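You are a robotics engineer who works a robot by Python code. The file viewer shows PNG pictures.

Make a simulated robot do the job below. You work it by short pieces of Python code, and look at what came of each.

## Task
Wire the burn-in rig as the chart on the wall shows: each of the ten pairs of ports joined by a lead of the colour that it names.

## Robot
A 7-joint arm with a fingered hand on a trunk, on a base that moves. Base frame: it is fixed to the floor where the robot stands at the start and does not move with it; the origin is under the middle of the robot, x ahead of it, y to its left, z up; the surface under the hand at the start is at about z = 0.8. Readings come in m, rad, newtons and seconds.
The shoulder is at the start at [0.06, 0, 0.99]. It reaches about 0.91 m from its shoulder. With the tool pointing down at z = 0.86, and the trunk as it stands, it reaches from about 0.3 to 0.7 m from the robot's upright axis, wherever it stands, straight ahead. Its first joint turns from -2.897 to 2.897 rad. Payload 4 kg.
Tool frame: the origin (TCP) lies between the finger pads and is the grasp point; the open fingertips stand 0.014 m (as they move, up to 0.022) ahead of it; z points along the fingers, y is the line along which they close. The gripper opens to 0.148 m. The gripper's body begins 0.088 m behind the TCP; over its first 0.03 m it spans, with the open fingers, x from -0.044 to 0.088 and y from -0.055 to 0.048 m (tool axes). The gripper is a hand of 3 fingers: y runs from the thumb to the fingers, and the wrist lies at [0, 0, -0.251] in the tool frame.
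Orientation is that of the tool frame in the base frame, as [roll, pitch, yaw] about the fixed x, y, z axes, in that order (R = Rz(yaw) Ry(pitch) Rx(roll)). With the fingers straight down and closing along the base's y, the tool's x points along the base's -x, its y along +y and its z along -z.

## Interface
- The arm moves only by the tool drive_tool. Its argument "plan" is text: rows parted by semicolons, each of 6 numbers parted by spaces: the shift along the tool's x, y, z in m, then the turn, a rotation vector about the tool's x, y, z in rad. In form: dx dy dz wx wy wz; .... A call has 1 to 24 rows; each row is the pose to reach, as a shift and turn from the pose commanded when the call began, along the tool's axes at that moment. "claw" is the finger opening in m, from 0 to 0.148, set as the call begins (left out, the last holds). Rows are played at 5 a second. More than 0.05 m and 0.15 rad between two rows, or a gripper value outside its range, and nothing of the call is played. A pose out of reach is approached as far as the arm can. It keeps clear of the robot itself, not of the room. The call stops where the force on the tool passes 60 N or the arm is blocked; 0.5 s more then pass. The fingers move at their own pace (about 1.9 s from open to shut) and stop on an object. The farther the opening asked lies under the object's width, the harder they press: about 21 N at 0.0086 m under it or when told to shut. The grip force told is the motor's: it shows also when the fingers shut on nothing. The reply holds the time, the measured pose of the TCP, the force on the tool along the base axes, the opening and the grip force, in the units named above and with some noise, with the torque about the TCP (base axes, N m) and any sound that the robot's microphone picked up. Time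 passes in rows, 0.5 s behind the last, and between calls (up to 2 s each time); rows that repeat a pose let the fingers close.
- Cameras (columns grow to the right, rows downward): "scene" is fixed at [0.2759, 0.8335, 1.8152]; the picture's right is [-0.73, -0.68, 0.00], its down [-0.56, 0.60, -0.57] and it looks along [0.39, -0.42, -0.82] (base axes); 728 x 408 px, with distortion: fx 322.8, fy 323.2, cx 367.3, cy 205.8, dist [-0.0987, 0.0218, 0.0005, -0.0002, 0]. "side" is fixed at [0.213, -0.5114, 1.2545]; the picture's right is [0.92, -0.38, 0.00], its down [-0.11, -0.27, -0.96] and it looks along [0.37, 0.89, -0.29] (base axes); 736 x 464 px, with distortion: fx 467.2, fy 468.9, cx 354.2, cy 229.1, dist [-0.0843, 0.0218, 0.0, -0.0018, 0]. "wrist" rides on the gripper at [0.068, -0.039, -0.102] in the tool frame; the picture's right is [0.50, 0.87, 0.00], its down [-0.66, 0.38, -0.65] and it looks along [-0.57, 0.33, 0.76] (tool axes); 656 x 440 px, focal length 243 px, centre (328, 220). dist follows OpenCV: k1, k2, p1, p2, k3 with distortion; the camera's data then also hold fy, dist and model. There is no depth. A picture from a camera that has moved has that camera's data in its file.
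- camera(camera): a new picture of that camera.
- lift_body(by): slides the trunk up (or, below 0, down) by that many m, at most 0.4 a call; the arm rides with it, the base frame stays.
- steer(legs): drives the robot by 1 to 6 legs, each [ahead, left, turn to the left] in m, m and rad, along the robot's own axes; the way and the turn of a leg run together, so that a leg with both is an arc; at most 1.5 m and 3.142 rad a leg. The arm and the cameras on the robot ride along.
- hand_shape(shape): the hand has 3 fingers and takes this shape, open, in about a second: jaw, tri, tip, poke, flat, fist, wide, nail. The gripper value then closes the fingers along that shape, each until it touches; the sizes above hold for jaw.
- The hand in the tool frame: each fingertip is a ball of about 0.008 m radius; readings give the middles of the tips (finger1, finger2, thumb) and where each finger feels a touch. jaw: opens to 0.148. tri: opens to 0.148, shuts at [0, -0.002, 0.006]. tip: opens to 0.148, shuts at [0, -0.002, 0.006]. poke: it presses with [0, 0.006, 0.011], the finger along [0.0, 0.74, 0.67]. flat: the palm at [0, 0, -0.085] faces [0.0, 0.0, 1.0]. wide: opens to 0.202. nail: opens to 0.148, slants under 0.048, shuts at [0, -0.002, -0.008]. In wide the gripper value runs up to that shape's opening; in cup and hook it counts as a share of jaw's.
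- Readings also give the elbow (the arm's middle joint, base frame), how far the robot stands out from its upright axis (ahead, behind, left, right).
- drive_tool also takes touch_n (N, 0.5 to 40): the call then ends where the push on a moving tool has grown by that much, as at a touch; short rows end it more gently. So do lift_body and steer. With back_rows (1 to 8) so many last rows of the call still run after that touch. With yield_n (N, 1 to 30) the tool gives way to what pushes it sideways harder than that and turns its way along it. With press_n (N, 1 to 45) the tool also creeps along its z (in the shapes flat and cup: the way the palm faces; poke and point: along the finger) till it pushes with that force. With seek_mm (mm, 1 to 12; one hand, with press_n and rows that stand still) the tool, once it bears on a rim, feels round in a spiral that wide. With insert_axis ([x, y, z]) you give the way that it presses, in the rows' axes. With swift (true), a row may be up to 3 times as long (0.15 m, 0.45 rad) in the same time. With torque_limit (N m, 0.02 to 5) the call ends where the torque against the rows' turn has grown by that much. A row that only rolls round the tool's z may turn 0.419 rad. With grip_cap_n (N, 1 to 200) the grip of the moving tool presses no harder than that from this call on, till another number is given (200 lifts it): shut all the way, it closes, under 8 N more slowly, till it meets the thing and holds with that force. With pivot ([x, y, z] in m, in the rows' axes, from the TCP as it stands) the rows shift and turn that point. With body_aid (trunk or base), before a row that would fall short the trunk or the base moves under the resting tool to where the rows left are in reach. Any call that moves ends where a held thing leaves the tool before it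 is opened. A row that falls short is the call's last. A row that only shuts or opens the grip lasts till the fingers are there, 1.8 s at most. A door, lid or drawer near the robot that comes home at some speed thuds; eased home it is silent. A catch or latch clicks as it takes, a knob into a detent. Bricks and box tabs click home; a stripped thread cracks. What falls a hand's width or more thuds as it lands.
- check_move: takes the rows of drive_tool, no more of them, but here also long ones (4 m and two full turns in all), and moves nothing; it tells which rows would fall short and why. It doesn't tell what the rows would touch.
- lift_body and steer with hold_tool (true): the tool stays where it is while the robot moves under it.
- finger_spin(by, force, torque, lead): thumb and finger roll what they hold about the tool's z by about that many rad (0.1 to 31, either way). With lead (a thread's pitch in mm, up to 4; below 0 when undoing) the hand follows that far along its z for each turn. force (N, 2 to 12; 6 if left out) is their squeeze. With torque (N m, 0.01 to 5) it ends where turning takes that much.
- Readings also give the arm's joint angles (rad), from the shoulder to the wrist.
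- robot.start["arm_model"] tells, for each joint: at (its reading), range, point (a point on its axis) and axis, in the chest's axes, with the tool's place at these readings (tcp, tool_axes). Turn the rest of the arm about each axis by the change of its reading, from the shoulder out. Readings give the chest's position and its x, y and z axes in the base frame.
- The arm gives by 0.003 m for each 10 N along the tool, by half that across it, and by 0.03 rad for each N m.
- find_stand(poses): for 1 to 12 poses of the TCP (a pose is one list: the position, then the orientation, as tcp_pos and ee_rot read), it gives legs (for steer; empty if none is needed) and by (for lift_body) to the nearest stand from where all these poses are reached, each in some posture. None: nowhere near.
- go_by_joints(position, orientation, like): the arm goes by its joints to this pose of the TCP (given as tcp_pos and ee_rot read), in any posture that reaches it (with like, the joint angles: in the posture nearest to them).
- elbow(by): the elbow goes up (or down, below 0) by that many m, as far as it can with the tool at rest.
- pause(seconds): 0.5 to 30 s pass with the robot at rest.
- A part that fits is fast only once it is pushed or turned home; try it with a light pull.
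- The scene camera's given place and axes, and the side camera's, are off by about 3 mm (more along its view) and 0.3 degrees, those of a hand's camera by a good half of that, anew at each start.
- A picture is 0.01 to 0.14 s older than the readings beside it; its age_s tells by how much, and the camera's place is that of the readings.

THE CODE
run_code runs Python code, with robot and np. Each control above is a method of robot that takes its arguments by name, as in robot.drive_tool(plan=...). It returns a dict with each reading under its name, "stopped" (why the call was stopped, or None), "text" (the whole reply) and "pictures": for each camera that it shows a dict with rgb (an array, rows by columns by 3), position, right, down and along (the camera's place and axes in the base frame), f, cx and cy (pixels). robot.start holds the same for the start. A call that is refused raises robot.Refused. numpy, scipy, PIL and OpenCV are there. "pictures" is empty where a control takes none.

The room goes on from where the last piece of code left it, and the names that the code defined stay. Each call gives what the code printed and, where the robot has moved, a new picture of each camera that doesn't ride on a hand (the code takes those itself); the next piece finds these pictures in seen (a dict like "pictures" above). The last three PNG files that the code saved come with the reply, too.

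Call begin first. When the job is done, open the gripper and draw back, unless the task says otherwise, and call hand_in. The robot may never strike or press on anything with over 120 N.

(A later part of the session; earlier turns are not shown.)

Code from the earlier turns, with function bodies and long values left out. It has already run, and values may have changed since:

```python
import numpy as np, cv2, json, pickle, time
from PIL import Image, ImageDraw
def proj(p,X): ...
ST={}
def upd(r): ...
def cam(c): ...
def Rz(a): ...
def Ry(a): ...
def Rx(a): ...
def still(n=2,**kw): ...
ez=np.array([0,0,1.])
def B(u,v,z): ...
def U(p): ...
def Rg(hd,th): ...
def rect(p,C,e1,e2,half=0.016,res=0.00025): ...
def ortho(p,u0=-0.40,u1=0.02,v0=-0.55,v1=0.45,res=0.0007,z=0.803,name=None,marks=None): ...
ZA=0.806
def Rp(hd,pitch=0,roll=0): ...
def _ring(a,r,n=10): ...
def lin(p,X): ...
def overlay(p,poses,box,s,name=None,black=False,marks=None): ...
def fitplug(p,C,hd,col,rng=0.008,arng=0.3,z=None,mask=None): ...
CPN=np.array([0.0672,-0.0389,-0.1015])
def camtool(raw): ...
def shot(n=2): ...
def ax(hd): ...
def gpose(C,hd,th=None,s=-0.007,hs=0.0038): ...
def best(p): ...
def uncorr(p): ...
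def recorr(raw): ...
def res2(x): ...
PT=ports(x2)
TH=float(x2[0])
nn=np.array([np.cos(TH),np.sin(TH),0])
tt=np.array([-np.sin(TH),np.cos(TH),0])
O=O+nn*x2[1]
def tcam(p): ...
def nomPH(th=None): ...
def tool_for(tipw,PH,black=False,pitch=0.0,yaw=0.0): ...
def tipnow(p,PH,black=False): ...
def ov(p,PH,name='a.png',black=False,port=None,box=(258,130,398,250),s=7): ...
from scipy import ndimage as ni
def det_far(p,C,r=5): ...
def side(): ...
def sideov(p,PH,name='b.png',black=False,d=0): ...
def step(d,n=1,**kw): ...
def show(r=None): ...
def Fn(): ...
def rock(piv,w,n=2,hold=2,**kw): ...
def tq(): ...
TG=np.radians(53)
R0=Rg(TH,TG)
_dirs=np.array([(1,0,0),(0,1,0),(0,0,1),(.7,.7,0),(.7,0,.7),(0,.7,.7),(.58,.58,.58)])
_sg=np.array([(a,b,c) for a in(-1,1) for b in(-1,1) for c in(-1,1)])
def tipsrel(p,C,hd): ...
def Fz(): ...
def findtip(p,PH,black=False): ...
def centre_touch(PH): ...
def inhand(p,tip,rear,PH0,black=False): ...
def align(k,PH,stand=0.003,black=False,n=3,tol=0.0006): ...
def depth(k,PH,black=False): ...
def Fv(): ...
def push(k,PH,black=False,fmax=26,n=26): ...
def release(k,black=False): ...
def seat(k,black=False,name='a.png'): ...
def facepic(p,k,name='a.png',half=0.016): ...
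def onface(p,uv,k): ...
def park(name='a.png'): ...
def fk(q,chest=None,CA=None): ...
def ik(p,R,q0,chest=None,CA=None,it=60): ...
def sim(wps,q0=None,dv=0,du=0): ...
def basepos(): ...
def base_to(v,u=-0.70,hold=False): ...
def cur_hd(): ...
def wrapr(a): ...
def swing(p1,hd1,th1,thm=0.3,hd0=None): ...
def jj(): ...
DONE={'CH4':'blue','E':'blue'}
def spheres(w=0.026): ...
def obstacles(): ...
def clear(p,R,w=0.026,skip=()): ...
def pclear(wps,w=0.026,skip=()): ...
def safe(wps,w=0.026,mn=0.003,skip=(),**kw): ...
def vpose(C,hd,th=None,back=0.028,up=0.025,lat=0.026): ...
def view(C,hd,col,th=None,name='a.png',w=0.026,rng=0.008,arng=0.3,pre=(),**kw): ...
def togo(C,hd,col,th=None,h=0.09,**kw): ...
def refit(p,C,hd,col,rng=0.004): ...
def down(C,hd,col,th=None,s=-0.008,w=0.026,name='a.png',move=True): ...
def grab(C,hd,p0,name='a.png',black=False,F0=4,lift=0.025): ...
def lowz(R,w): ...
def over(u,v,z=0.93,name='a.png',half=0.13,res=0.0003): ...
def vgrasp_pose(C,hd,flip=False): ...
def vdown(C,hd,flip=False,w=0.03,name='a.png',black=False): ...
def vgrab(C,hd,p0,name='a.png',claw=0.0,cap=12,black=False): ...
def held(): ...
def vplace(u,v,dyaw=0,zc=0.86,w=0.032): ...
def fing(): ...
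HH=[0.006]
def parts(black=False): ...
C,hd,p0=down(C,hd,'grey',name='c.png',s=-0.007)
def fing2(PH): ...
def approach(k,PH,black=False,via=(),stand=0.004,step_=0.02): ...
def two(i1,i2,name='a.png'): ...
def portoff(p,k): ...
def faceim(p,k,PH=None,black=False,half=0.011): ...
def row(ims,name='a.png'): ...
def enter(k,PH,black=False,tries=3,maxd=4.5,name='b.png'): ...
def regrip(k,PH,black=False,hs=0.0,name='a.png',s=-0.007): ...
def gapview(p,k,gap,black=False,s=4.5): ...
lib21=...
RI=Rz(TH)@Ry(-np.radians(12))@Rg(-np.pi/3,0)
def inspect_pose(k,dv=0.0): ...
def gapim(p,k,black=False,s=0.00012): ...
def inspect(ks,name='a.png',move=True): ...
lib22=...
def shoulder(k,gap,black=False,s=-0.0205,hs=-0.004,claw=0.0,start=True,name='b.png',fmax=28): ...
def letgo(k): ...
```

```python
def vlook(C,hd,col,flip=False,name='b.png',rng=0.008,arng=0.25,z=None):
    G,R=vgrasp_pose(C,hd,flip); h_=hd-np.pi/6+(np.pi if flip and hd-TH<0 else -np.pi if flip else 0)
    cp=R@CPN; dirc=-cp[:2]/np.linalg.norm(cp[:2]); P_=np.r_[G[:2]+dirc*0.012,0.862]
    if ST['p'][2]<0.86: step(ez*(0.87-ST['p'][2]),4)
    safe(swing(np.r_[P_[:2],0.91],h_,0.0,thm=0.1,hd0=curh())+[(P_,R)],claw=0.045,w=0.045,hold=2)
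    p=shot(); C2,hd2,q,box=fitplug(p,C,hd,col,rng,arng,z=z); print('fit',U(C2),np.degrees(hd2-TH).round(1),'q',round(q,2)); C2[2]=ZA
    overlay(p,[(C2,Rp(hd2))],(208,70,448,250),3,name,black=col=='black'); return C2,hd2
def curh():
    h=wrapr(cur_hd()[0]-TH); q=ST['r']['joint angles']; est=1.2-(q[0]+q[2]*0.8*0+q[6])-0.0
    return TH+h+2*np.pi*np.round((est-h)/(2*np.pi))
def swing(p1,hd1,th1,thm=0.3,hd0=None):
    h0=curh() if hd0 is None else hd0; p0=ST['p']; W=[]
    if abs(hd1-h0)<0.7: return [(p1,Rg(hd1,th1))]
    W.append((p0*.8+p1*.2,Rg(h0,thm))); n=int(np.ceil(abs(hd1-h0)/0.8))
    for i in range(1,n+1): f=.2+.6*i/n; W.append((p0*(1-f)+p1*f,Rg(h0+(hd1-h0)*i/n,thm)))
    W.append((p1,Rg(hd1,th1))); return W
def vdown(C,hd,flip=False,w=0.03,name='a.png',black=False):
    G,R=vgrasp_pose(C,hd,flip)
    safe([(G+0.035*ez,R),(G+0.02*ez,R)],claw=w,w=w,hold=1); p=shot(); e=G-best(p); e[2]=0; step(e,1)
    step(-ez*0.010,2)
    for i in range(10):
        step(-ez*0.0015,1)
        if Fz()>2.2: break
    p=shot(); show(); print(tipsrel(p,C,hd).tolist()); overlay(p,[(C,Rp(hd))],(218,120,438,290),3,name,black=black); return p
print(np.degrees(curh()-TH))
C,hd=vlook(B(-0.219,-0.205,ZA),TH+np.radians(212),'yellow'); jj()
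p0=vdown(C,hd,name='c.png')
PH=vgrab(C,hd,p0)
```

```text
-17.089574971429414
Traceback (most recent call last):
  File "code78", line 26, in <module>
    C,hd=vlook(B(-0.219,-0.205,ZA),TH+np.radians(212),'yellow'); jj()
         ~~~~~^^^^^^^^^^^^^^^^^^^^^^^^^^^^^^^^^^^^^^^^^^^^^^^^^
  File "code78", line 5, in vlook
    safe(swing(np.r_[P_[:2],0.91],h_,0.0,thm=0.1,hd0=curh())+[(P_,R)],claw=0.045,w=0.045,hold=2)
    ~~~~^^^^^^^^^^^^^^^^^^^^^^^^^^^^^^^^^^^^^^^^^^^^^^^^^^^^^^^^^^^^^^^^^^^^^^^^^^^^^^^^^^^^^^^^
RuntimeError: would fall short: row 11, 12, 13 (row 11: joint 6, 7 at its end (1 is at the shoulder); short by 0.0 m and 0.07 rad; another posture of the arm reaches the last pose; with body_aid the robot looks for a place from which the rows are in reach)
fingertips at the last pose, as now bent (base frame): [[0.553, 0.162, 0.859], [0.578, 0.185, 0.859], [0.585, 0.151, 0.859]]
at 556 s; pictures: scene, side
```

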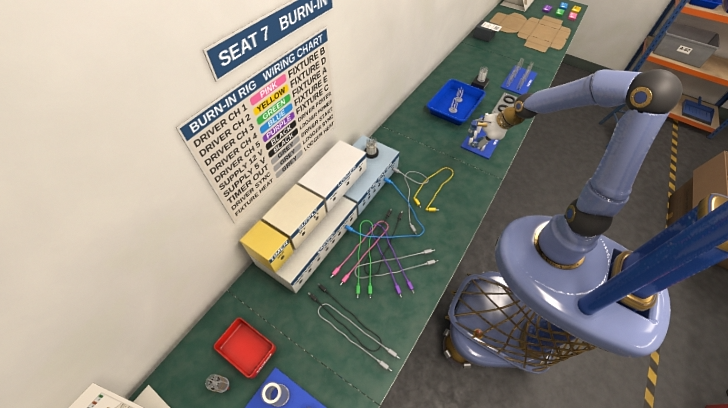

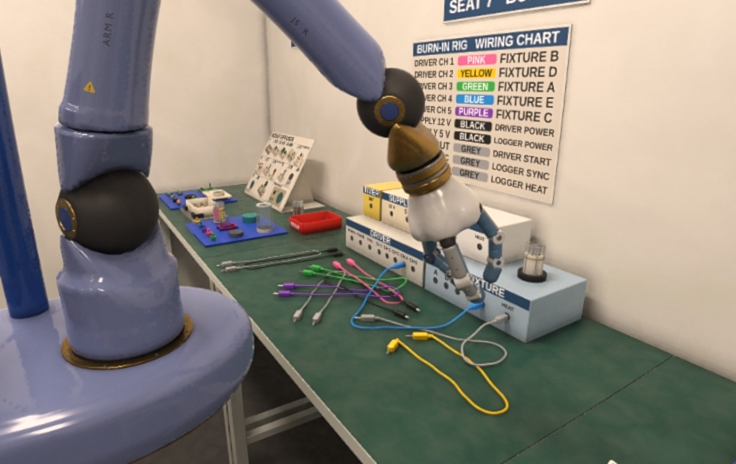

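```python
lib23=r'''
def vhead(hd,flip,k): return hd-np.pi/6+(np.pi if flip else 0)-k*2*np.pi/3
def vgrasp_pose(C,hd,flip=False,k=0):
    a,l=ax(hd); s=-1 if flip else 1
    return np.r_[(C-0.0037*l*s)[:2],0.8145],Rg(vhead(hd,flip,k),0)
def elb():
    if abs(ST['r']['joint angles'][2])>0.35: upd(robot.elbow(by=0.15))
def vlook(C,hd,col,flip=False,k=0,name='b.png',rng=0.008,arng=0.25,z=None):
    G,R=vgrasp_pose(C,hd,flip,k)
    cp=R@CPN; dirc=-cp[:2]/np.linalg.norm(cp[:2]); P_=np.r_[G[:2]+dirc*0.012,0.862]
    if ST['p'][2]<0.86: step(ez*(0.87-ST['p'][2]),4)
    safe(swing(np.r_[P_[:2],0.91],vhead(hd,flip,k),0.0,thm=0.1)+[(P_,R)],claw=0.045,w=0.045,hold=2)
    p=shot(); C2,hd2,q,box=fitplug(p,C,hd,col,rng,arng,z=z); print('fit',U(C2),np.degrees(hd2-TH).round(1),'q',round(q,2)); C2[2]=ZA
    overlay(p,[(C2,Rp(hd2))],(208,70,448,250),3,name,black=col=='black'); return C2,hd2
def vdown(C,hd,flip=False,k=0,w=0.03,name='a.png',black=False):
    G,R=vgrasp_pose(C,hd,flip,k)
    safe([(G+0.035*ez,R),(G+0.02*ez,R)],claw=w,w=w,hold=1); p=shot(); e=G-best(p); e[2]=0; step(e,1)
    step(-ez*0.010,2)
    for i in range(10):
        step(-ez*0.0015,1)
        if Fz()>2.2: break
    p=shot(); show(); print(tipsrel(p,C,hd).tolist()); overlay(p,[(C,Rp(hd))],(218,120,438,290),3,name,black=black); return p
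'''
exec(lib23)
elb(); jj()
C,hd=vlook(B(-0.219,-0.205,ZA),TH+np.radians(212),'yellow',k=1); jj()
p0=vdown(C,hd,k=1,name='c.png')
PH=vgrab(C,hd,p0)
```

```text
q [1.14, 0.161, 0.592, 2.243, 0.14, 0.288, 0.649] elbow [-0.59 -0.27  1.45]
fit [-0.2189 -0.2033  0.806 ] 212.1 q 1.0
q [0.469, 0.707, 0.543, 1.944, -0.588, 0.653, 0.419] elbow [-0.42 -0.29  1.36]
t 569.6 uvz [-0.221  -0.2008  0.8154] F [ 0.4 -1.   2.9] w 0.0317 grip 0.1 stop  {} touch [0, 1, 0]
[[-18.8, -15.4, 1.8], [1.1, 19.5, 2.6], [20.9, -15.0, 3.4]]
t 572.0 uvz [-0.2215 -0.2009  0.8146] F [ 1.1 -2.2  6.7] w 0.0153 grip 12.1 stop  {} touch [1, 1, 1]
[[0.0082, 0.0016, 0.0023], [-0.0139, 0.0072, 0.005], [0.0004, -0.0094, 0.0033]]
t 573.9 uvz [-0.2201 -0.2003  0.8344] F [ 0.2  0.1 -0.5] w 0.0152 grip 12.0 stop  {} touch [1, 1, 1]
[[0.008, 0.0009, 0.0018], [-0.0139, 0.0072, 0.005], [0.0004, -0.0094, 0.0033]]
touch [[-2.5, -5.7, 2.7], [1.1, 6.9, 2.6], [7.5, -4.9, 2.5]]
at 574 s; pictures: scene, side, b.png, c.png, a.png
```

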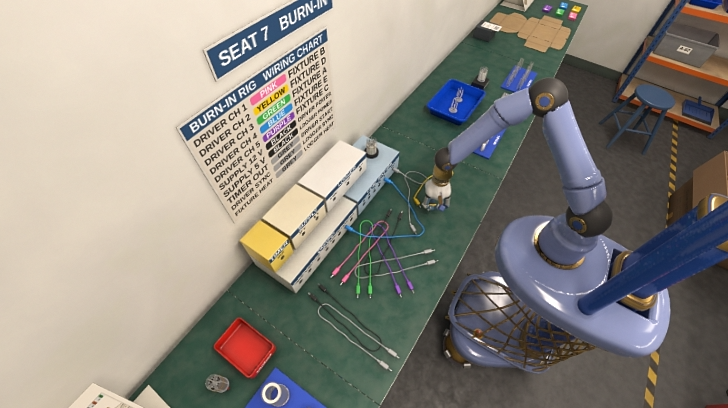

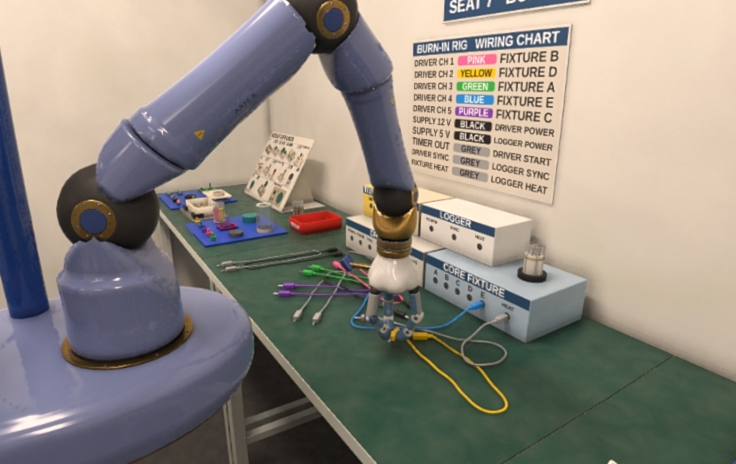

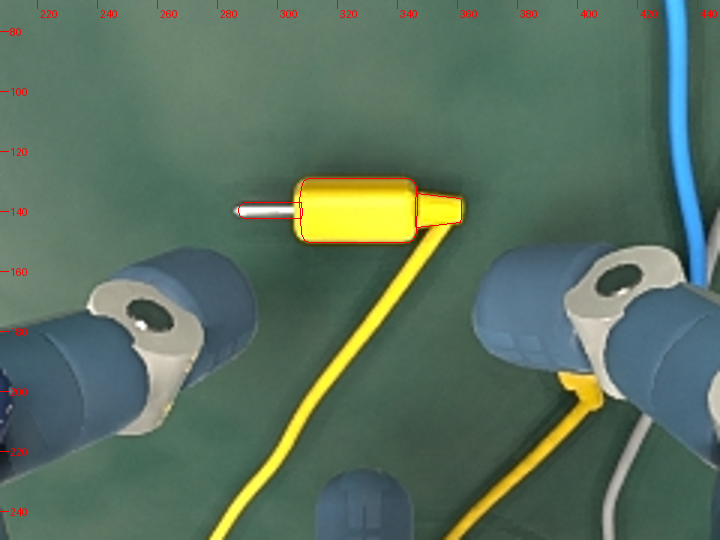

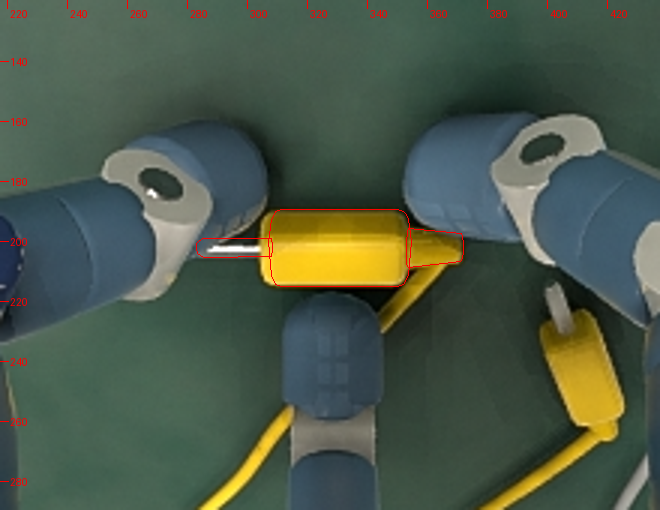

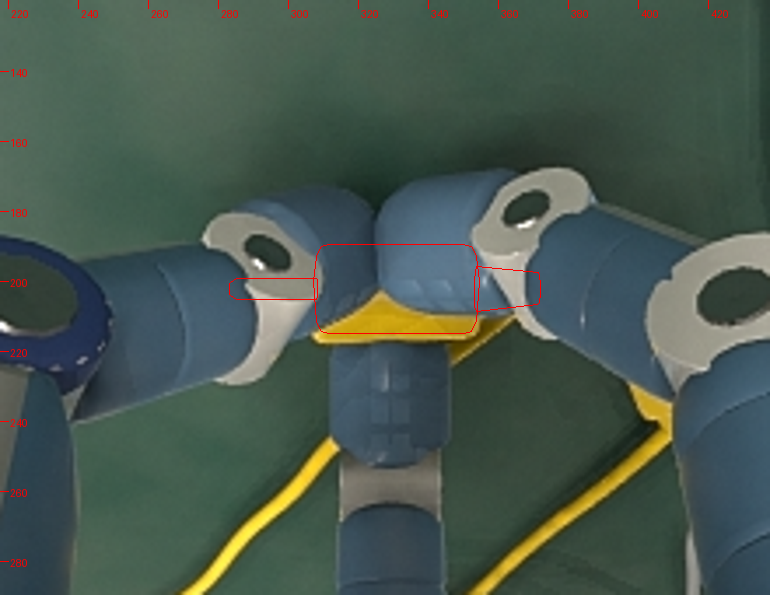

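```python
DIM=[0.014,0.006,0.002,0.009,0.0037,0.0026]
def parts(black=False):
    hl,hw,b,rl,r0,r1=DIM
    pts=(_sg[:,None,:]*(np.array([hl-b,hw-b,HH[0]-b])+b*_dirs[None])).reshape(-1,3)
    pr,pl=(0.00275,0.010) if black else (0.00175,0.013)
    return [pts,np.r_[_ring(-hl,r0),_ring(-hl-rl,r1)],np.r_[_ring(hl,pr),_ring(hl+pl-.001,pr),_ring(hl+pl,pr*.6)]]
def vplace(u,v,dyaw=0,zc=0.85,w=0.032):
    n=max(1,int(np.ceil(abs(dyaw)/1.0))); p0_=np.r_[ST['p'][:2],zc]; P_=B(u,v,zc)
    safe([(p0_,ST['R'])]+[(p0_+(P_-p0_)*(i+1)/n,Rz(dyaw*(i+1)/n)@ST['R']) for i in range(n)],w=0.014,step=0.02,astep=0.1); show()
    step(ez*(0.820-ST['p'][2]),6)
    for i in range(8):
        step(-ez*0.0015,1)
        if Fz()>1.5: break
    still(3,claw=w); step(ez*0.03,4)
vplace(-0.265,-0.215,np.radians(-115))
C,hd=vlook(B(-0.155,-0.204,ZA),TH+np.radians(149),'yellow',k=1); jj()
p0=vdown(C,hd,k=1,name='c.png')
```

```text
t 578.7 uvz [-0.2657 -0.2149  0.8516] F [ 0.4  0.2 -0.3] w 0.0145 grip 12.3 stop  {} touch [1, 1, 1]
fit [-0.154 -0.204  0.806] 149.5 q 0.99
q [0.209, 0.759, 0.243, 1.719, -0.262, 0.7, 1.244] elbow [-0.39 -0.24  1.34]
t 596.8 uvz [-0.1531 -0.2002  0.8153] F [-0.7  0.   5.2] w 0.0305 grip 0.1 stop  {} touch [1, 1, 1]
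[[-20.0, -14.9, 3.0], [0.4, 17.8, 2.7], [20.8, -15.5, 3.0]]
at 597 s; pictures: scene, side, b.png, c.png
```

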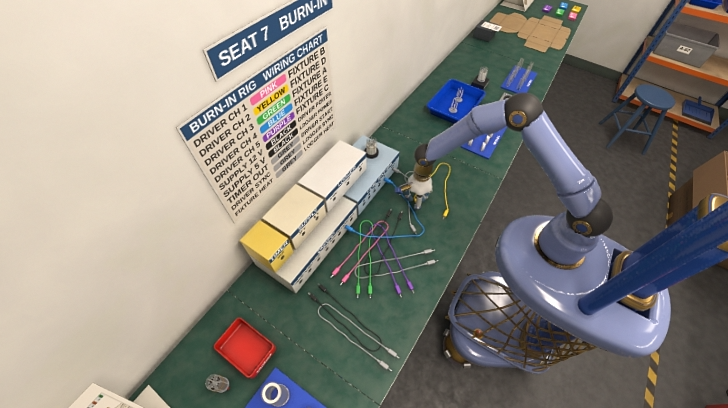

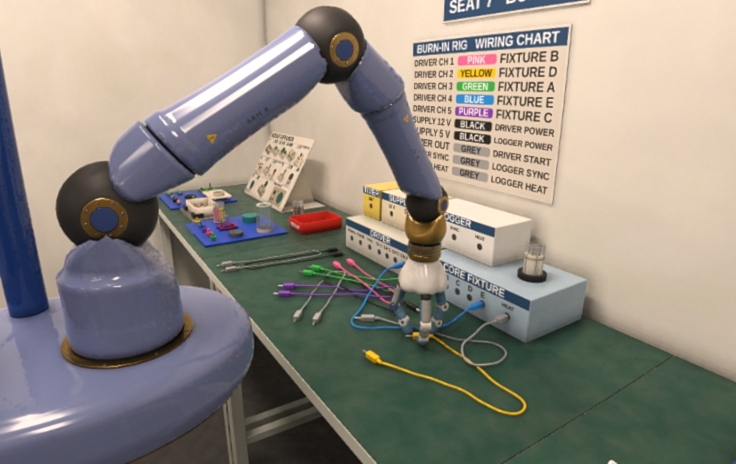

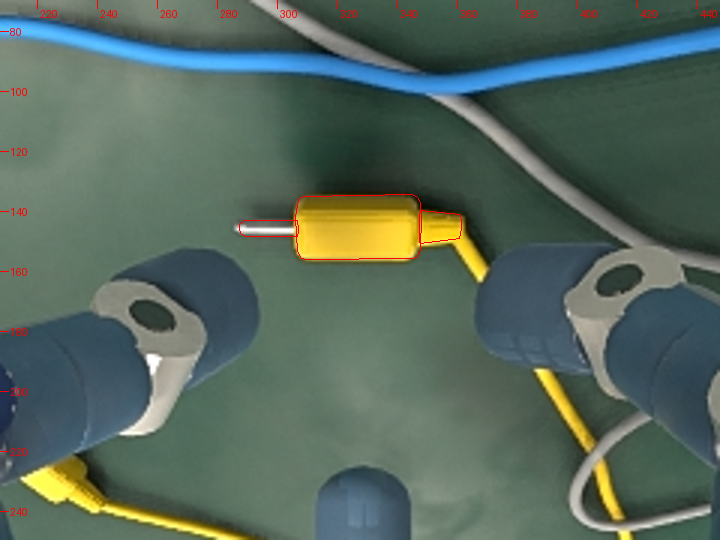

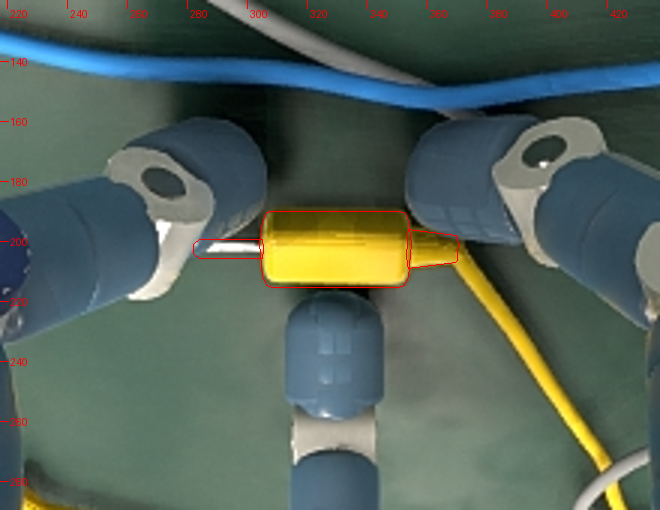

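```python
PH=vgrab(C,hd,p0,name=None)
assert held()
vplace(-0.195,-0.215,np.radians(-55))
C,hd,p=togo(B(-0.197,-0.215,ZA),TH+np.radians(94),'yellow',h=0.04,name='b.png',rng=0.012)
C,hd,p0=down(C,hd,'yellow',name='c.png',s=-0.0085)
```

```text
t 598.7 uvz [-0.1553 -0.2007  0.8149] F [-3.   1.8 10. ] w 0.017 grip 12.6 stop  {} touch [1, 1, 1]
[[0.0089, 0.0015, 0.0011], [-0.0133, 0.008, 0.0047], [-0.0004, -0.0142, 0.0051]]
t 600.9 uvz [-0.1524 -0.2005  0.8345] F [ 0.2 -0.2 -0.1] w 0.0164 grip 8.0 stop  {} touch [1, 1, 1]
[[0.0098, 0.0059, 0.0043], [-0.0141, 0.0071, 0.0061], [0.0003, -0.0134, 0.005]]
touch [[-9.1, -4.6, 4.2], [-0.9, 7.1, 4.1], [9.4, -8.0, 3.6]]
t 603.5 uvz [-0.1965 -0.2146  0.8504] F [-0.5 -0.1 -0.1] w 0.0181 grip 8.0 stop  {} touch [1, 1, 1]
fit [-0.2002 -0.2221  0.806 ] 84.3 q 0.98
centre by [ 0.8 -2.3] q 0.92 dyaw -0.4 F [-0.2 -0.4  0.1]
t 627.2 uvz [-0.2006 -0.2285  0.8203] F [-1.   0.1  3.6] w 0.0262 grip 0.1 stop  {} touch [0, 0, 1]
[[9.5, -1.2, 27.6], [-8.8, -19.7, 1.7], [-9.4, 16.2, 2.2]] [None, None, [-0.0051, -0.0213, 0.0148]]
at 627 s; pictures: scene, side, b.png, c.png
```

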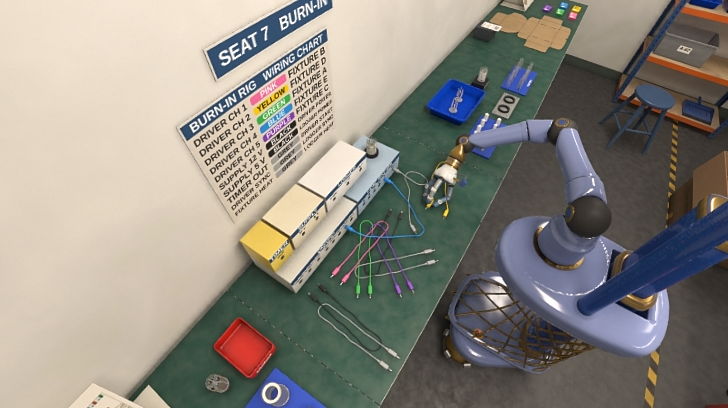

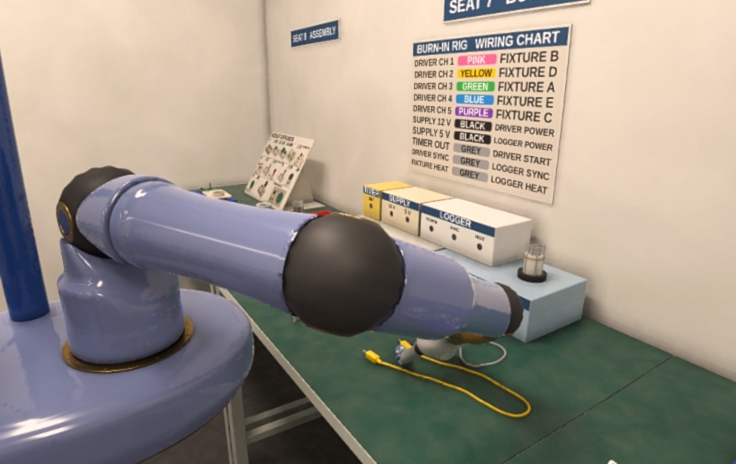

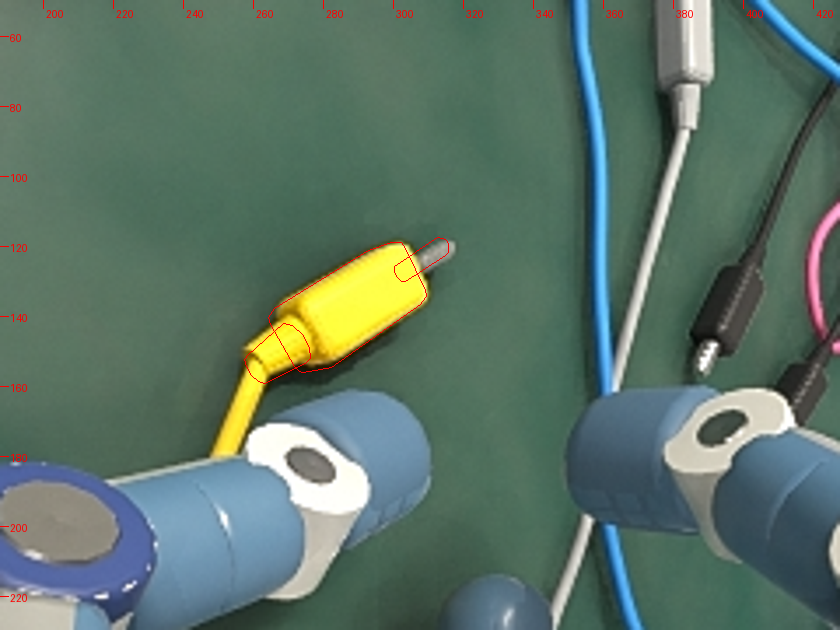

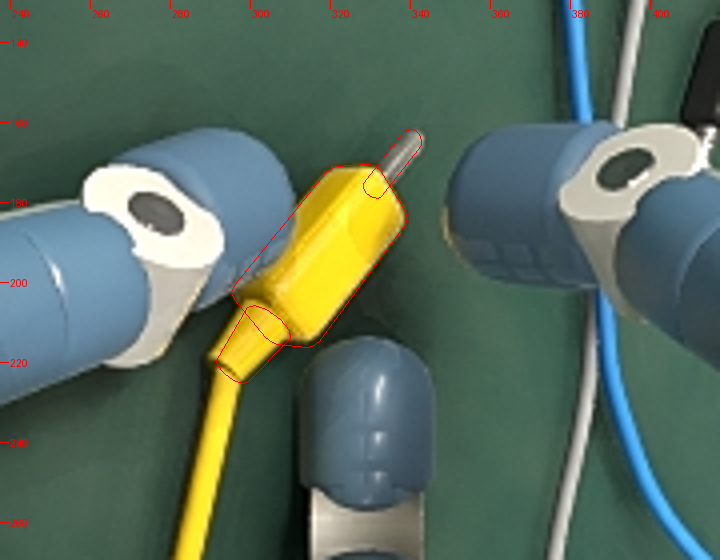

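```python
lib24=r'''
def grab(C,hd,p0,name='a.png',black=False,claw=0.008,lift=0.025):
    t0=(ST['p'][2]+p0['tp'][2])/2; PH=(p0['tR'].T@(C-p0['tp']),p0['tR'].T@Rp(hd))
    still(3,claw=0.018,grip_cap_n=200)
    for i in range(5):
        if Fz()>4: break
        step(-ez*0.001,1); still(2)
    step(-ez*0.0015,3,claw=claw); still(3)
    p=shot(); dz=best(p)[2]-t0; PH=(PH[0]-PH[1][:,2]*dz,PH[1]); fing2(PH)
    step(ez*lift,5); still(2); PH=centre_touch(PH); fing2(PH); p=shot(0)
    tip=findtip(p,PH,black); print('tip',tip)
    PH1=inhand(p,tip,None,PH,black) if tip is not None else PH
    ov(p,PH1,name,black=black,s=5)
    return PH,PH1,p
def togo(C,hd,col,th=None,h=0.06,**kw):
    th=TG if th is None else th
    Pv,R=vpose(C,hd,th,**{k:v for k,v in kw.items() if k in('back','up','lat')})
    if ST['p'][2]<0.87: step(ez*(0.88-ST['p'][2]),4)
    safe(swing(Pv+h*ez,hd,th),claw=0.026); elb()
    return view(C,hd,col,th,**kw)
'''
exec(lib24)
PH,PH1,p=grab(C,hd,p0); jj(); elb(); jj()
```

```text
w 0.0169 grip 20.8 F [ 0.9 -0.3  4.8] tips [[-6.8, -1.8, 14.7], [-7.1, -13.0, 5.0], [-8.3, 8.8, 4.4]] touch [[-2.6, -3.4, 7.5], [-8.6, -7.9, 5.4], [-7.3, 3.7, 5.0]]
pinch at [-8.1 -0.6  4.6]
w 0.0169 grip 9.4 F [-0.2  0.1 -0. ] tips [[-5.6, -0.1, 15.1], [-8.1, -12.8, 4.1], [-8.0, 11.2, 3.0]] touch [None, [-8.0, -6.3, 5.3], [-8.0, 6.4, 4.6]]
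tip [346.8799 162.3869]
inhand mm [1.5 0.1 0.2] yaw,pitch deg [0.3 1.6] res [-0.1  0.1  0.   0. ]
q [1.246, 1.485, 1.138, 1.672, -0.454, 0.929, -0.618] elbow [-0.5  -0.51  1.13]
q [0.632, 1.012, 0.18, 1.672, 0.792, 1.07, -1.534] elbow [-0.39 -0.38  1.26]
at 639 s; pictures: scene, side, a.png
```

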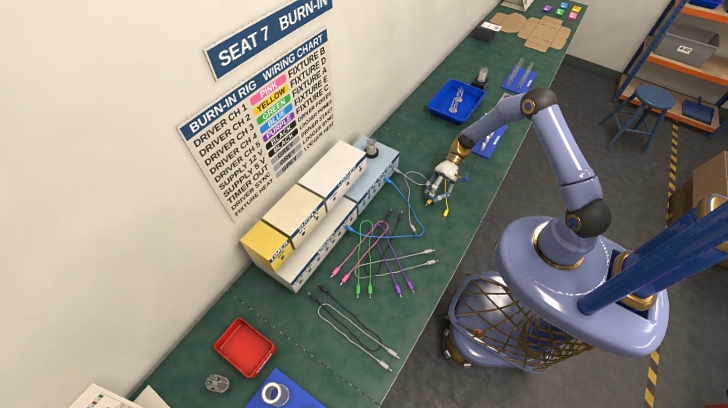

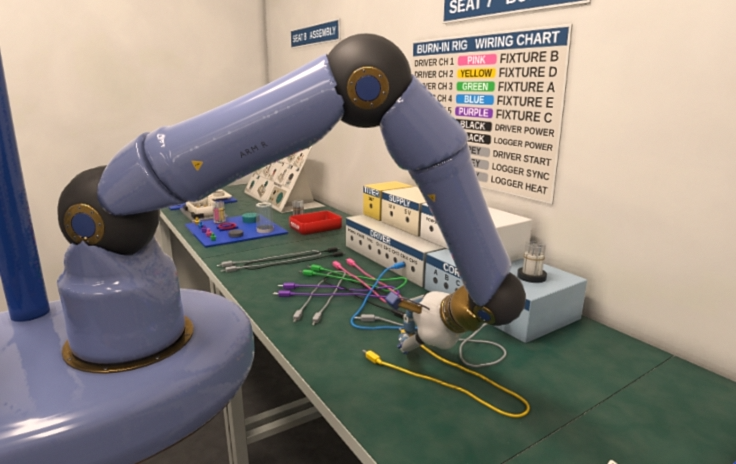

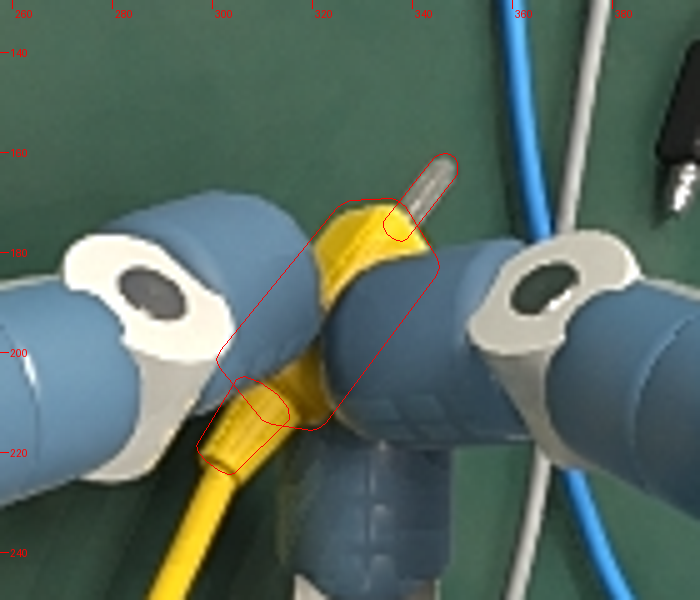

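```python
lib25=r'''
def carry(u,v,z,PH,black=False,thm=0.5,pre=(),name=None):
    if pre: safe(list(pre),w=0.014,step=0.02)
    if ST['p'][2]<0.865: step(ez*(0.87-ST['p'][2]),3)
    safe(swing(B(u,v,z),TH,TG,thm=thm),w=0.014,step=0.02,astep=0.08); elb(); fing2(PH)
    p=shot(); assert held(),'not held'
    return p
def enter(k,PH,black=False,tries=4,maxd=5.0,name='b.png',pre=None):
    ims=[] if pre is None else [pre]; ok=False
    for i in range(tries):
        dp=depth(k,PH,black); n=max(1,int(np.ceil((maxd-dp)/0.6)))
        r=step(nn*(maxd-dp)*1e-3,n,touch_n=2.0)
        still(2); F=Fv(); p=shot(0); dp=(depth(k,PH,black)+(tipnow(p,PH,black)-PT[k])@nn*1e3)/2; ims.append(faceim(p,k,PH,black))
        d=portoff(p,k); uv=proj(p,tipnow(p,PH,black)); e=onface(p,uv,k)-(PT[k]+d)
        print('depth',round(dp,1),F,'miss v,z',(U(O+e)*1e3).round(1)[1:])
        if dp>1.3: ok=True; break
        if i==tries-1: break
        e=e-np.array(BIAS[0]*tt+BIAS[1]*ez)
        step(-nn*0.003,1); step(-np.clip(e,-0.003,0.003),1)
    row(ims,name); return ok
BIAS=[0.0004,0.0006]
'''
exec(lib25)
p=carry(-0.13,-0.19,0.88,PH1); i1=ov(p,PH1,None,s=3)
p=approach('D',PH1); ok=enter('D',PH1,pre=i1); print(ok)
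```

```text
w 0.0167 grip 14.8 F [ 0.  -0.5  0.2] tips [[-8.8, -1.6, 13.2], [-8.9, -11.5, 4.8], [-9.7, 10.3, 3.4]] touch [[-5.8, -3.6, 5.7], [-9.0, -5.6, 4.4], [-10.3, 5.3, 4.5]]
port seen off [-0.  -1.1 -1.9] tip err [-2.5 -0.9 -1.5]
port seen off [0.  0.9 0.1] tip err [-1.  -0.7  2. ]
t 652.9 uvz [-0.0412 -0.1765  0.849 ] F [ 0.2 -0.1  0.2] w 0.016 grip 8.8 stop  {} touch [0, 1, 1]
depth 0.1 [-0.5  0.1 -0. ] miss v,z [-0.8  2. ]
depth -1.0 [-0.8 -0.1  0.5] miss v,z [0.3 0.5]
depth -0.6 [-0.4  0.3 -0.2] miss v,z [0.6 0.2]
depth 0.1 [-1.4  0.2  0.4] miss v,z [1.  1.5]
False
at 668 s; pictures: scene, side, b.png
```

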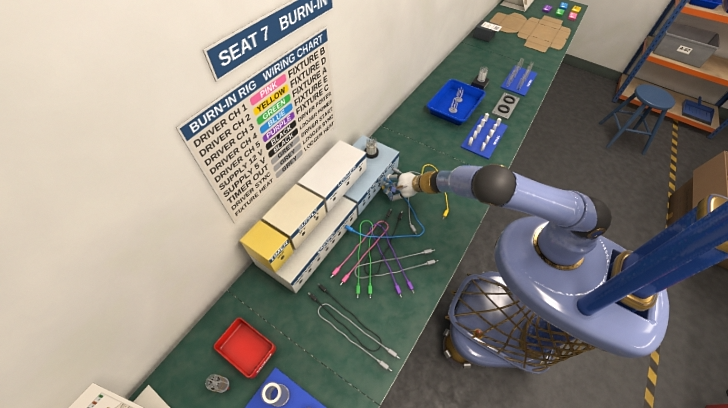

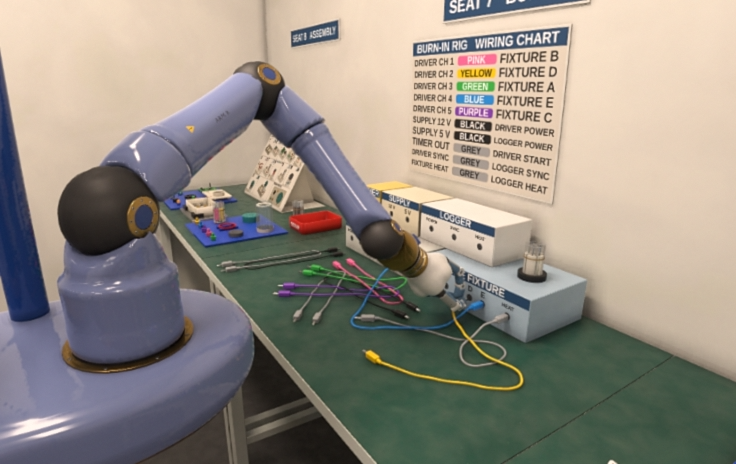

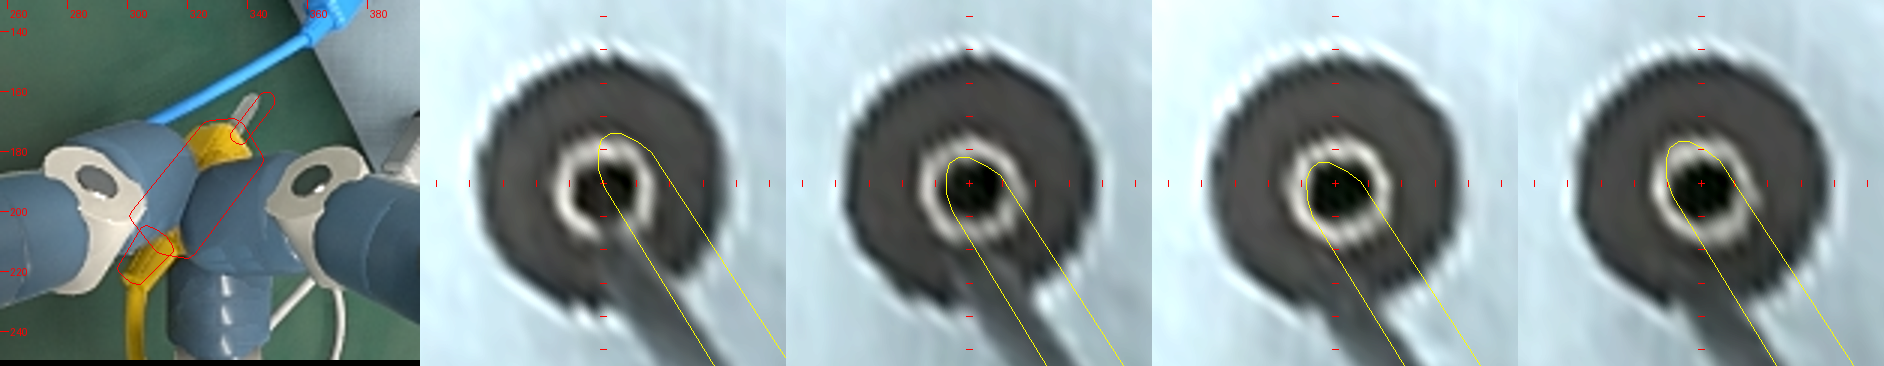

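```python
lib26=r'''
def pinmask(p,box,S_=4):
    im=cv2.resize(p['rgb'][box[1]:box[3],box[0]:box[2]],None,fx=S_,fy=S_,interpolation=cv2.INTER_CUBIC).astype(float)
    s=im.sum(2)+1; return ((im[...,1]-im[...,0])/s<0.04)&(np.abs(im[...,2]-im[...,0])/s<0.06)&(np.abs(im[...,1]-im[...,0])/s<0.05)
def findtip2(ps,PH,black=False):
    q=tcam(ps[0]); L=0.013+(0.011 if black else 0.014); S_=4
    t0,b0=lin(q,np.array([PH[0]+PH[1][:,0]*L,PH[0]+PH[1][:,0]*0.015])); d=(t0-b0)/np.linalg.norm(t0-b0)
    x0,y0=int(t0[0])-18,int(t0[1])-12; box=(x0,y0,x0+32,y0+28)
    m=np.logical_and.reduce([pinmask(p,box) for p in ps]); m=ni.binary_opening(m,iterations=3); Lb,n=ni.label(m); bestc=None
    for i in range(1,n+1):
        yy,xx=np.nonzero(Lb==i); P=np.c_[xx+.5,yy+.5]/S_-.5+[x0,y0]
        if len(P)<250: continue
        dist=np.linalg.norm(P.mean(0)-(t0+b0)/2)
        if bestc is None or dist<bestc[0]: bestc=(dist,P)
    if bestc is None: return None
    P=bestc[1]; a=P@d; c=P[a>a.max()-4].mean(0); return c+d*(a.max()-c@d-0.8)
def measure(PH0,black=False,mv=(-0.008,0.012,0.008)):
    p1=shot(); step(mv[0]*nn+mv[1]*tt+mv[2]*ez,1); p2=shot(); tip=findtip2([p1,p2],PH0,black); print('tip',tip)
    assert tip is not None
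    PHc=centre_touch(PH0); PHn=inhand(p2,tip,None,PHc,black); return PHn,ov(p2,PHn,None,black,box=(280,140,380,240),s=3.66)
'''
exec(lib26)
step(-nn*0.045+ez*0.025,4)
PH1,i1=measure(PH)
p=approach('D',PH1); ok=enter('D',PH1,pre=i1,tries=3); print(ok)
```

```text
tip [348.3508 154.19  ]
pinch at [-8.2 -0.4  4.3]
inhand mm [6.4 0.6 0. ] yaw,pitch deg [4. 1.] res [0.1 0.9 0.  0. ]
port seen off [-0.   0.7  1.2] tip err [-2.8  1.5  0. ]
port seen off [ 0.   0.6 -0.2] tip err [ 1.  -0.7 -0.5]
t 675.7 uvz [-0.0436 -0.1777  0.8473] F [ 0.2 -0.2  0.6] w 0.0162 grip 9.5 stop  {} touch [0, 1, 1]
depth 3.4 [0.2 0.  0. ] miss v,z [-0.2  2.4]
True
at 679 s; pictures: scene, side, b.png
```

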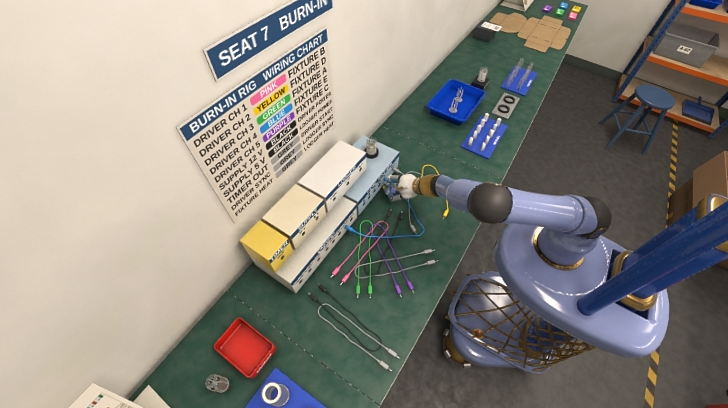

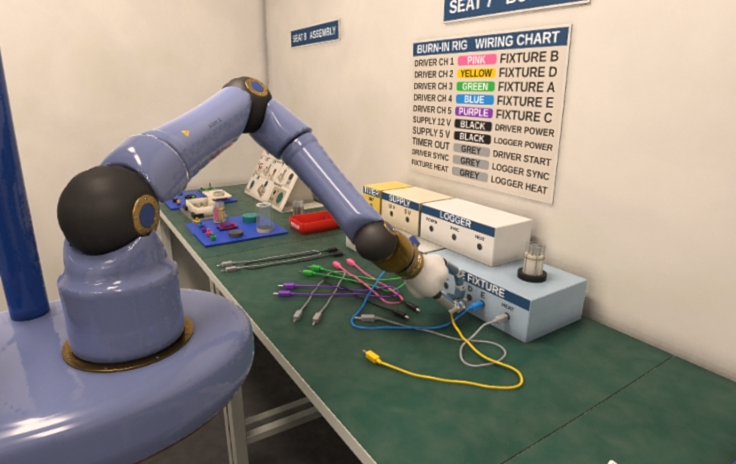

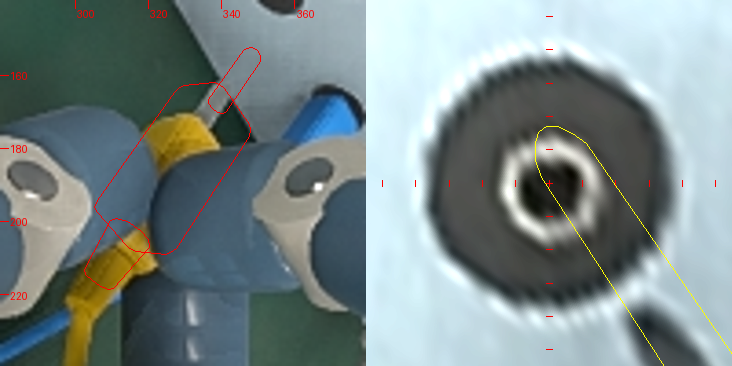

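```python
safe([(B(-0.125,-0.17,0.865),ST['R'])],w=0.014,mn=-0.005)
PH1,i1=measure(PH)
p=approach('D',PH1); ok=enter('D',PH1,pre=i1,tries=3); print(ok)
```

```text
tip [339.5041 163.2322]
pinch at [-7.9 -0.2  4.5]
inhand mm [ 0.2  0.3 -0.6] yaw,pitch deg [ 2.1 -4.6] res [0.3 0.3 0.  0. ]
port seen off [-0.   1.2  0.1] tip err [-2.9 -1.2 -0.1]
port seen off [-0.   0.8 -0.6] tip err [-0.4  0.2 -0.2]
t 687.4 uvz [-0.04   -0.1761  0.8471] F [-0.1  0.3 -0.1] w 0.0159 grip 9.1 stop  {} touch [0, 1, 1]
depth -2.2 [-1.5  0.3 -0.2] miss v,z [-2.5 -4. ]
depth 1.0 [-0.8 -0.2  0.3] miss v,z [2.5 2. ]
depth 1.2 [-0.6  0.1 -0.3] miss v,z [1.4 0.4]
False
at 698 s; pictures: scene, side, b.png
```

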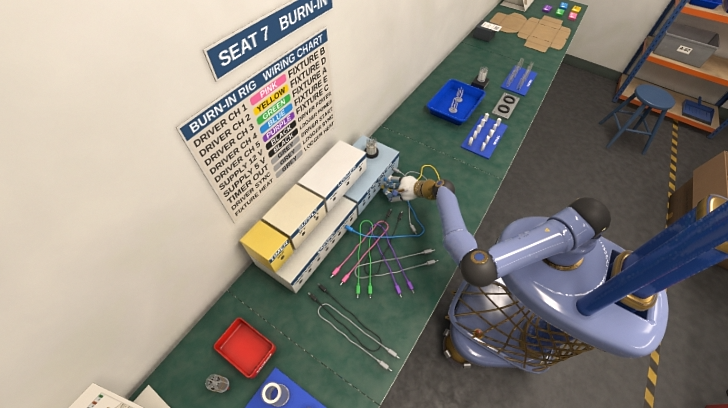

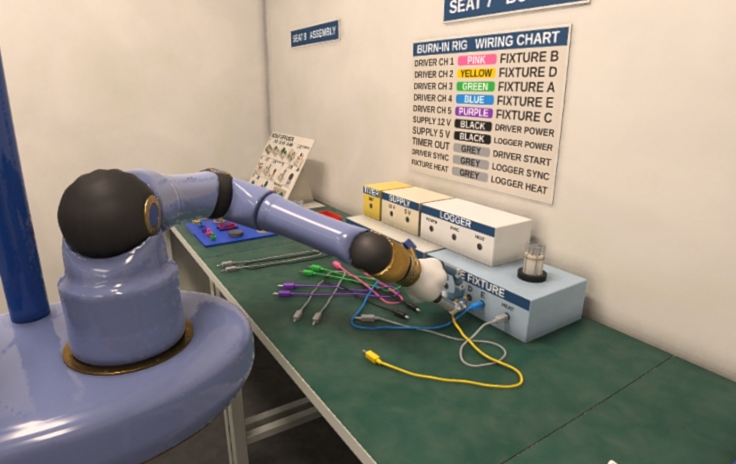

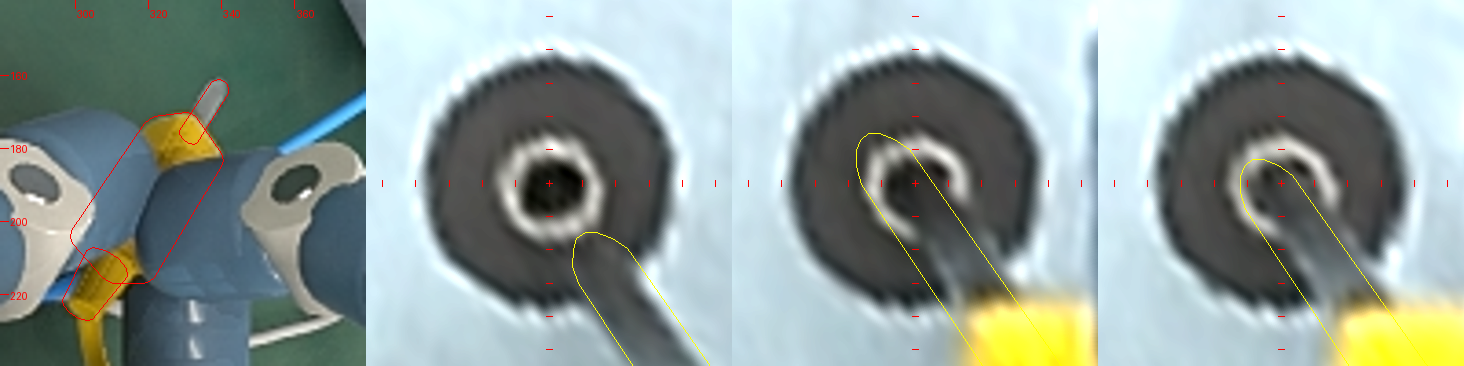

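```python
lib27=r'''
def ringocc(p,k):
    d=portoff(p,k); im,g=rect(p,PT[k]+d,-tt,-ez,half=0.006,res=0.0001); G=im.astype(float).mean(2); n=len(g)//2
    v=PT[k]-p['position']; a0=np.arctan2(-v[2],-v@tt); r0=29 if k not in('DPOW','12V','5V','LPOW') else 38
    f=lambda a:max(ni.map_coordinates(G,[[n+r*np.sin(a)],[n+r*np.cos(a)]],order=1)[0] for r in range(r0-6,r0+5,2))
    base=np.percentile(G,35); near=min(f(a0+x) for x in(-.25,0,.25)); far=np.mean([f(a0+np.pi+x) for x in(-.8,-.4,0,.4,.8)])
    return (near-base)/(far-base+1e-6)
def enter(k,PH,black=False,tries=4,maxd=5.0,name='b.png',pre=None):
    ims=[] if pre is None else [pre]; ok=False; d0=None
    for i in range(tries):
        dp=depth(k,PH,black); n=max(1,int(np.ceil((maxd-dp)/0.6)))
        r=step(nn*(maxd-dp)*1e-3,n,touch_n=2.0)
        still(2); F=Fv(); p=shot(0); dp=(depth(k,PH,black)+(tipnow(p,PH,black)-PT[k])@nn*1e3)/2; ims.append(faceim(p,k,PH,black))
        d=portoff(p,k); uv=proj(p,tipnow(p,PH,black)); e=onface(p,uv,k)-(PT[k]+d); oc=ringocc(p,k); m=(U(O+e)*1e3)[1:]
        print('depth',round(dp,1),F,'miss v,z',m.round(1),'ring',round(oc,2))
        al=m@[.57,.82]; pe=m@[.82,-.57]
        if (oc<0.45 and al>0.8 and abs(pe)<1.6) or (d0 is not None and dp>d0+2.4 and al>0): ok=True; break
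        if d0 is None: d0=dp
        if i==tries-1: break
        step(-nn*0.003,1); step(-np.clip(e-0.0003*(tt+ez),-0.0035,0.0035),1)
    row(ims,name); return ok
def rayshift(PH,s=0.0015):
    v=PH[0]+PH[1][:,0]*0.027-CPN; return (PH[0]+s*v/np.linalg.norm(v),PH[1])
def slipof(k,PH,black=False): pass
def home(k,PH,black=False,f1=9):
    """push with the pinch to f1, then on the shoulders"""
    res=push(k,PH,black,fmax=f1,face=False)
    if res=='snap': return res
    if res not in('force',): return res
    dp=depth(k,PH,black); return 'part'
def push(k,PH,black=False,fmax=26,n=26,face=False,dmax=19):
    log=[]; res='limit'
    for i in range(n):
        dp=depth(k,PH,black); F=Fv(); dd=nn*(0.0018 if -F[0]<8 else 0.0014)
        dd=dd+np.clip(tt*F[1]+ez*F[2],-4,4)*0.00015*(np.hypot(F[1],F[2])>1.5)
        r=step(dd,1); F=Fv(); dp=depth(k,PH,black); log.append(f"{dp:.1f}:{F[0]:.0f},{F[1]:.0f},{F[2]:.0f}"+(f" [{r['heard']}]" if 'heard' in r else ''))
        if 'heard' in r and ('snap' in str(r['heard']) or 'click' in str(r['heard'])): res='snap'; break
        if r['stopped']: res='stopped '+r['stopped']; break
        if -F[0]>fmax: res='force'; break
        if dp>dmax: res='deep'; break
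    print(res,' | '.join(log),'w',ST['r']['width']); return res
'''
exec(lib27)
print(ringocc(shot(0),'D')); jj()
res=push('D',PH1,fmax=8,dmax=9); fing2(PH1); p=shot(0); row([ov(p,PH1,None,port='D',s=3.05),faceim(p,'D',PH1)])
```

```text
0.05759928152379712
q [-1.047, 1.679, -1.262, 2.002, 2.845, 0.946, -0.389] elbow [-0.45  0.07  1.06]
force 2.3:-3,1,0 | 2.4:-4,0,1 | 5.1:-3,0,0 | 6.1:-5,0,2 | 8.0:-7,-0,1 | 8.2:-9,1,2 w 0.0162
w 0.0162 grip 20.3 F [-9.3  0.9  1.5] tips [[-10.5, -1.1, 12.7], [-8.3, -11.0, 4.8], [-8.3, 9.3, 4.3]] touch [[-5.5, -2.4, 5.2], [-7.8, -6.1, 3.8], [-8.7, 4.6, 4.4]]
at 702 s; pictures: scene, side, a.png
```

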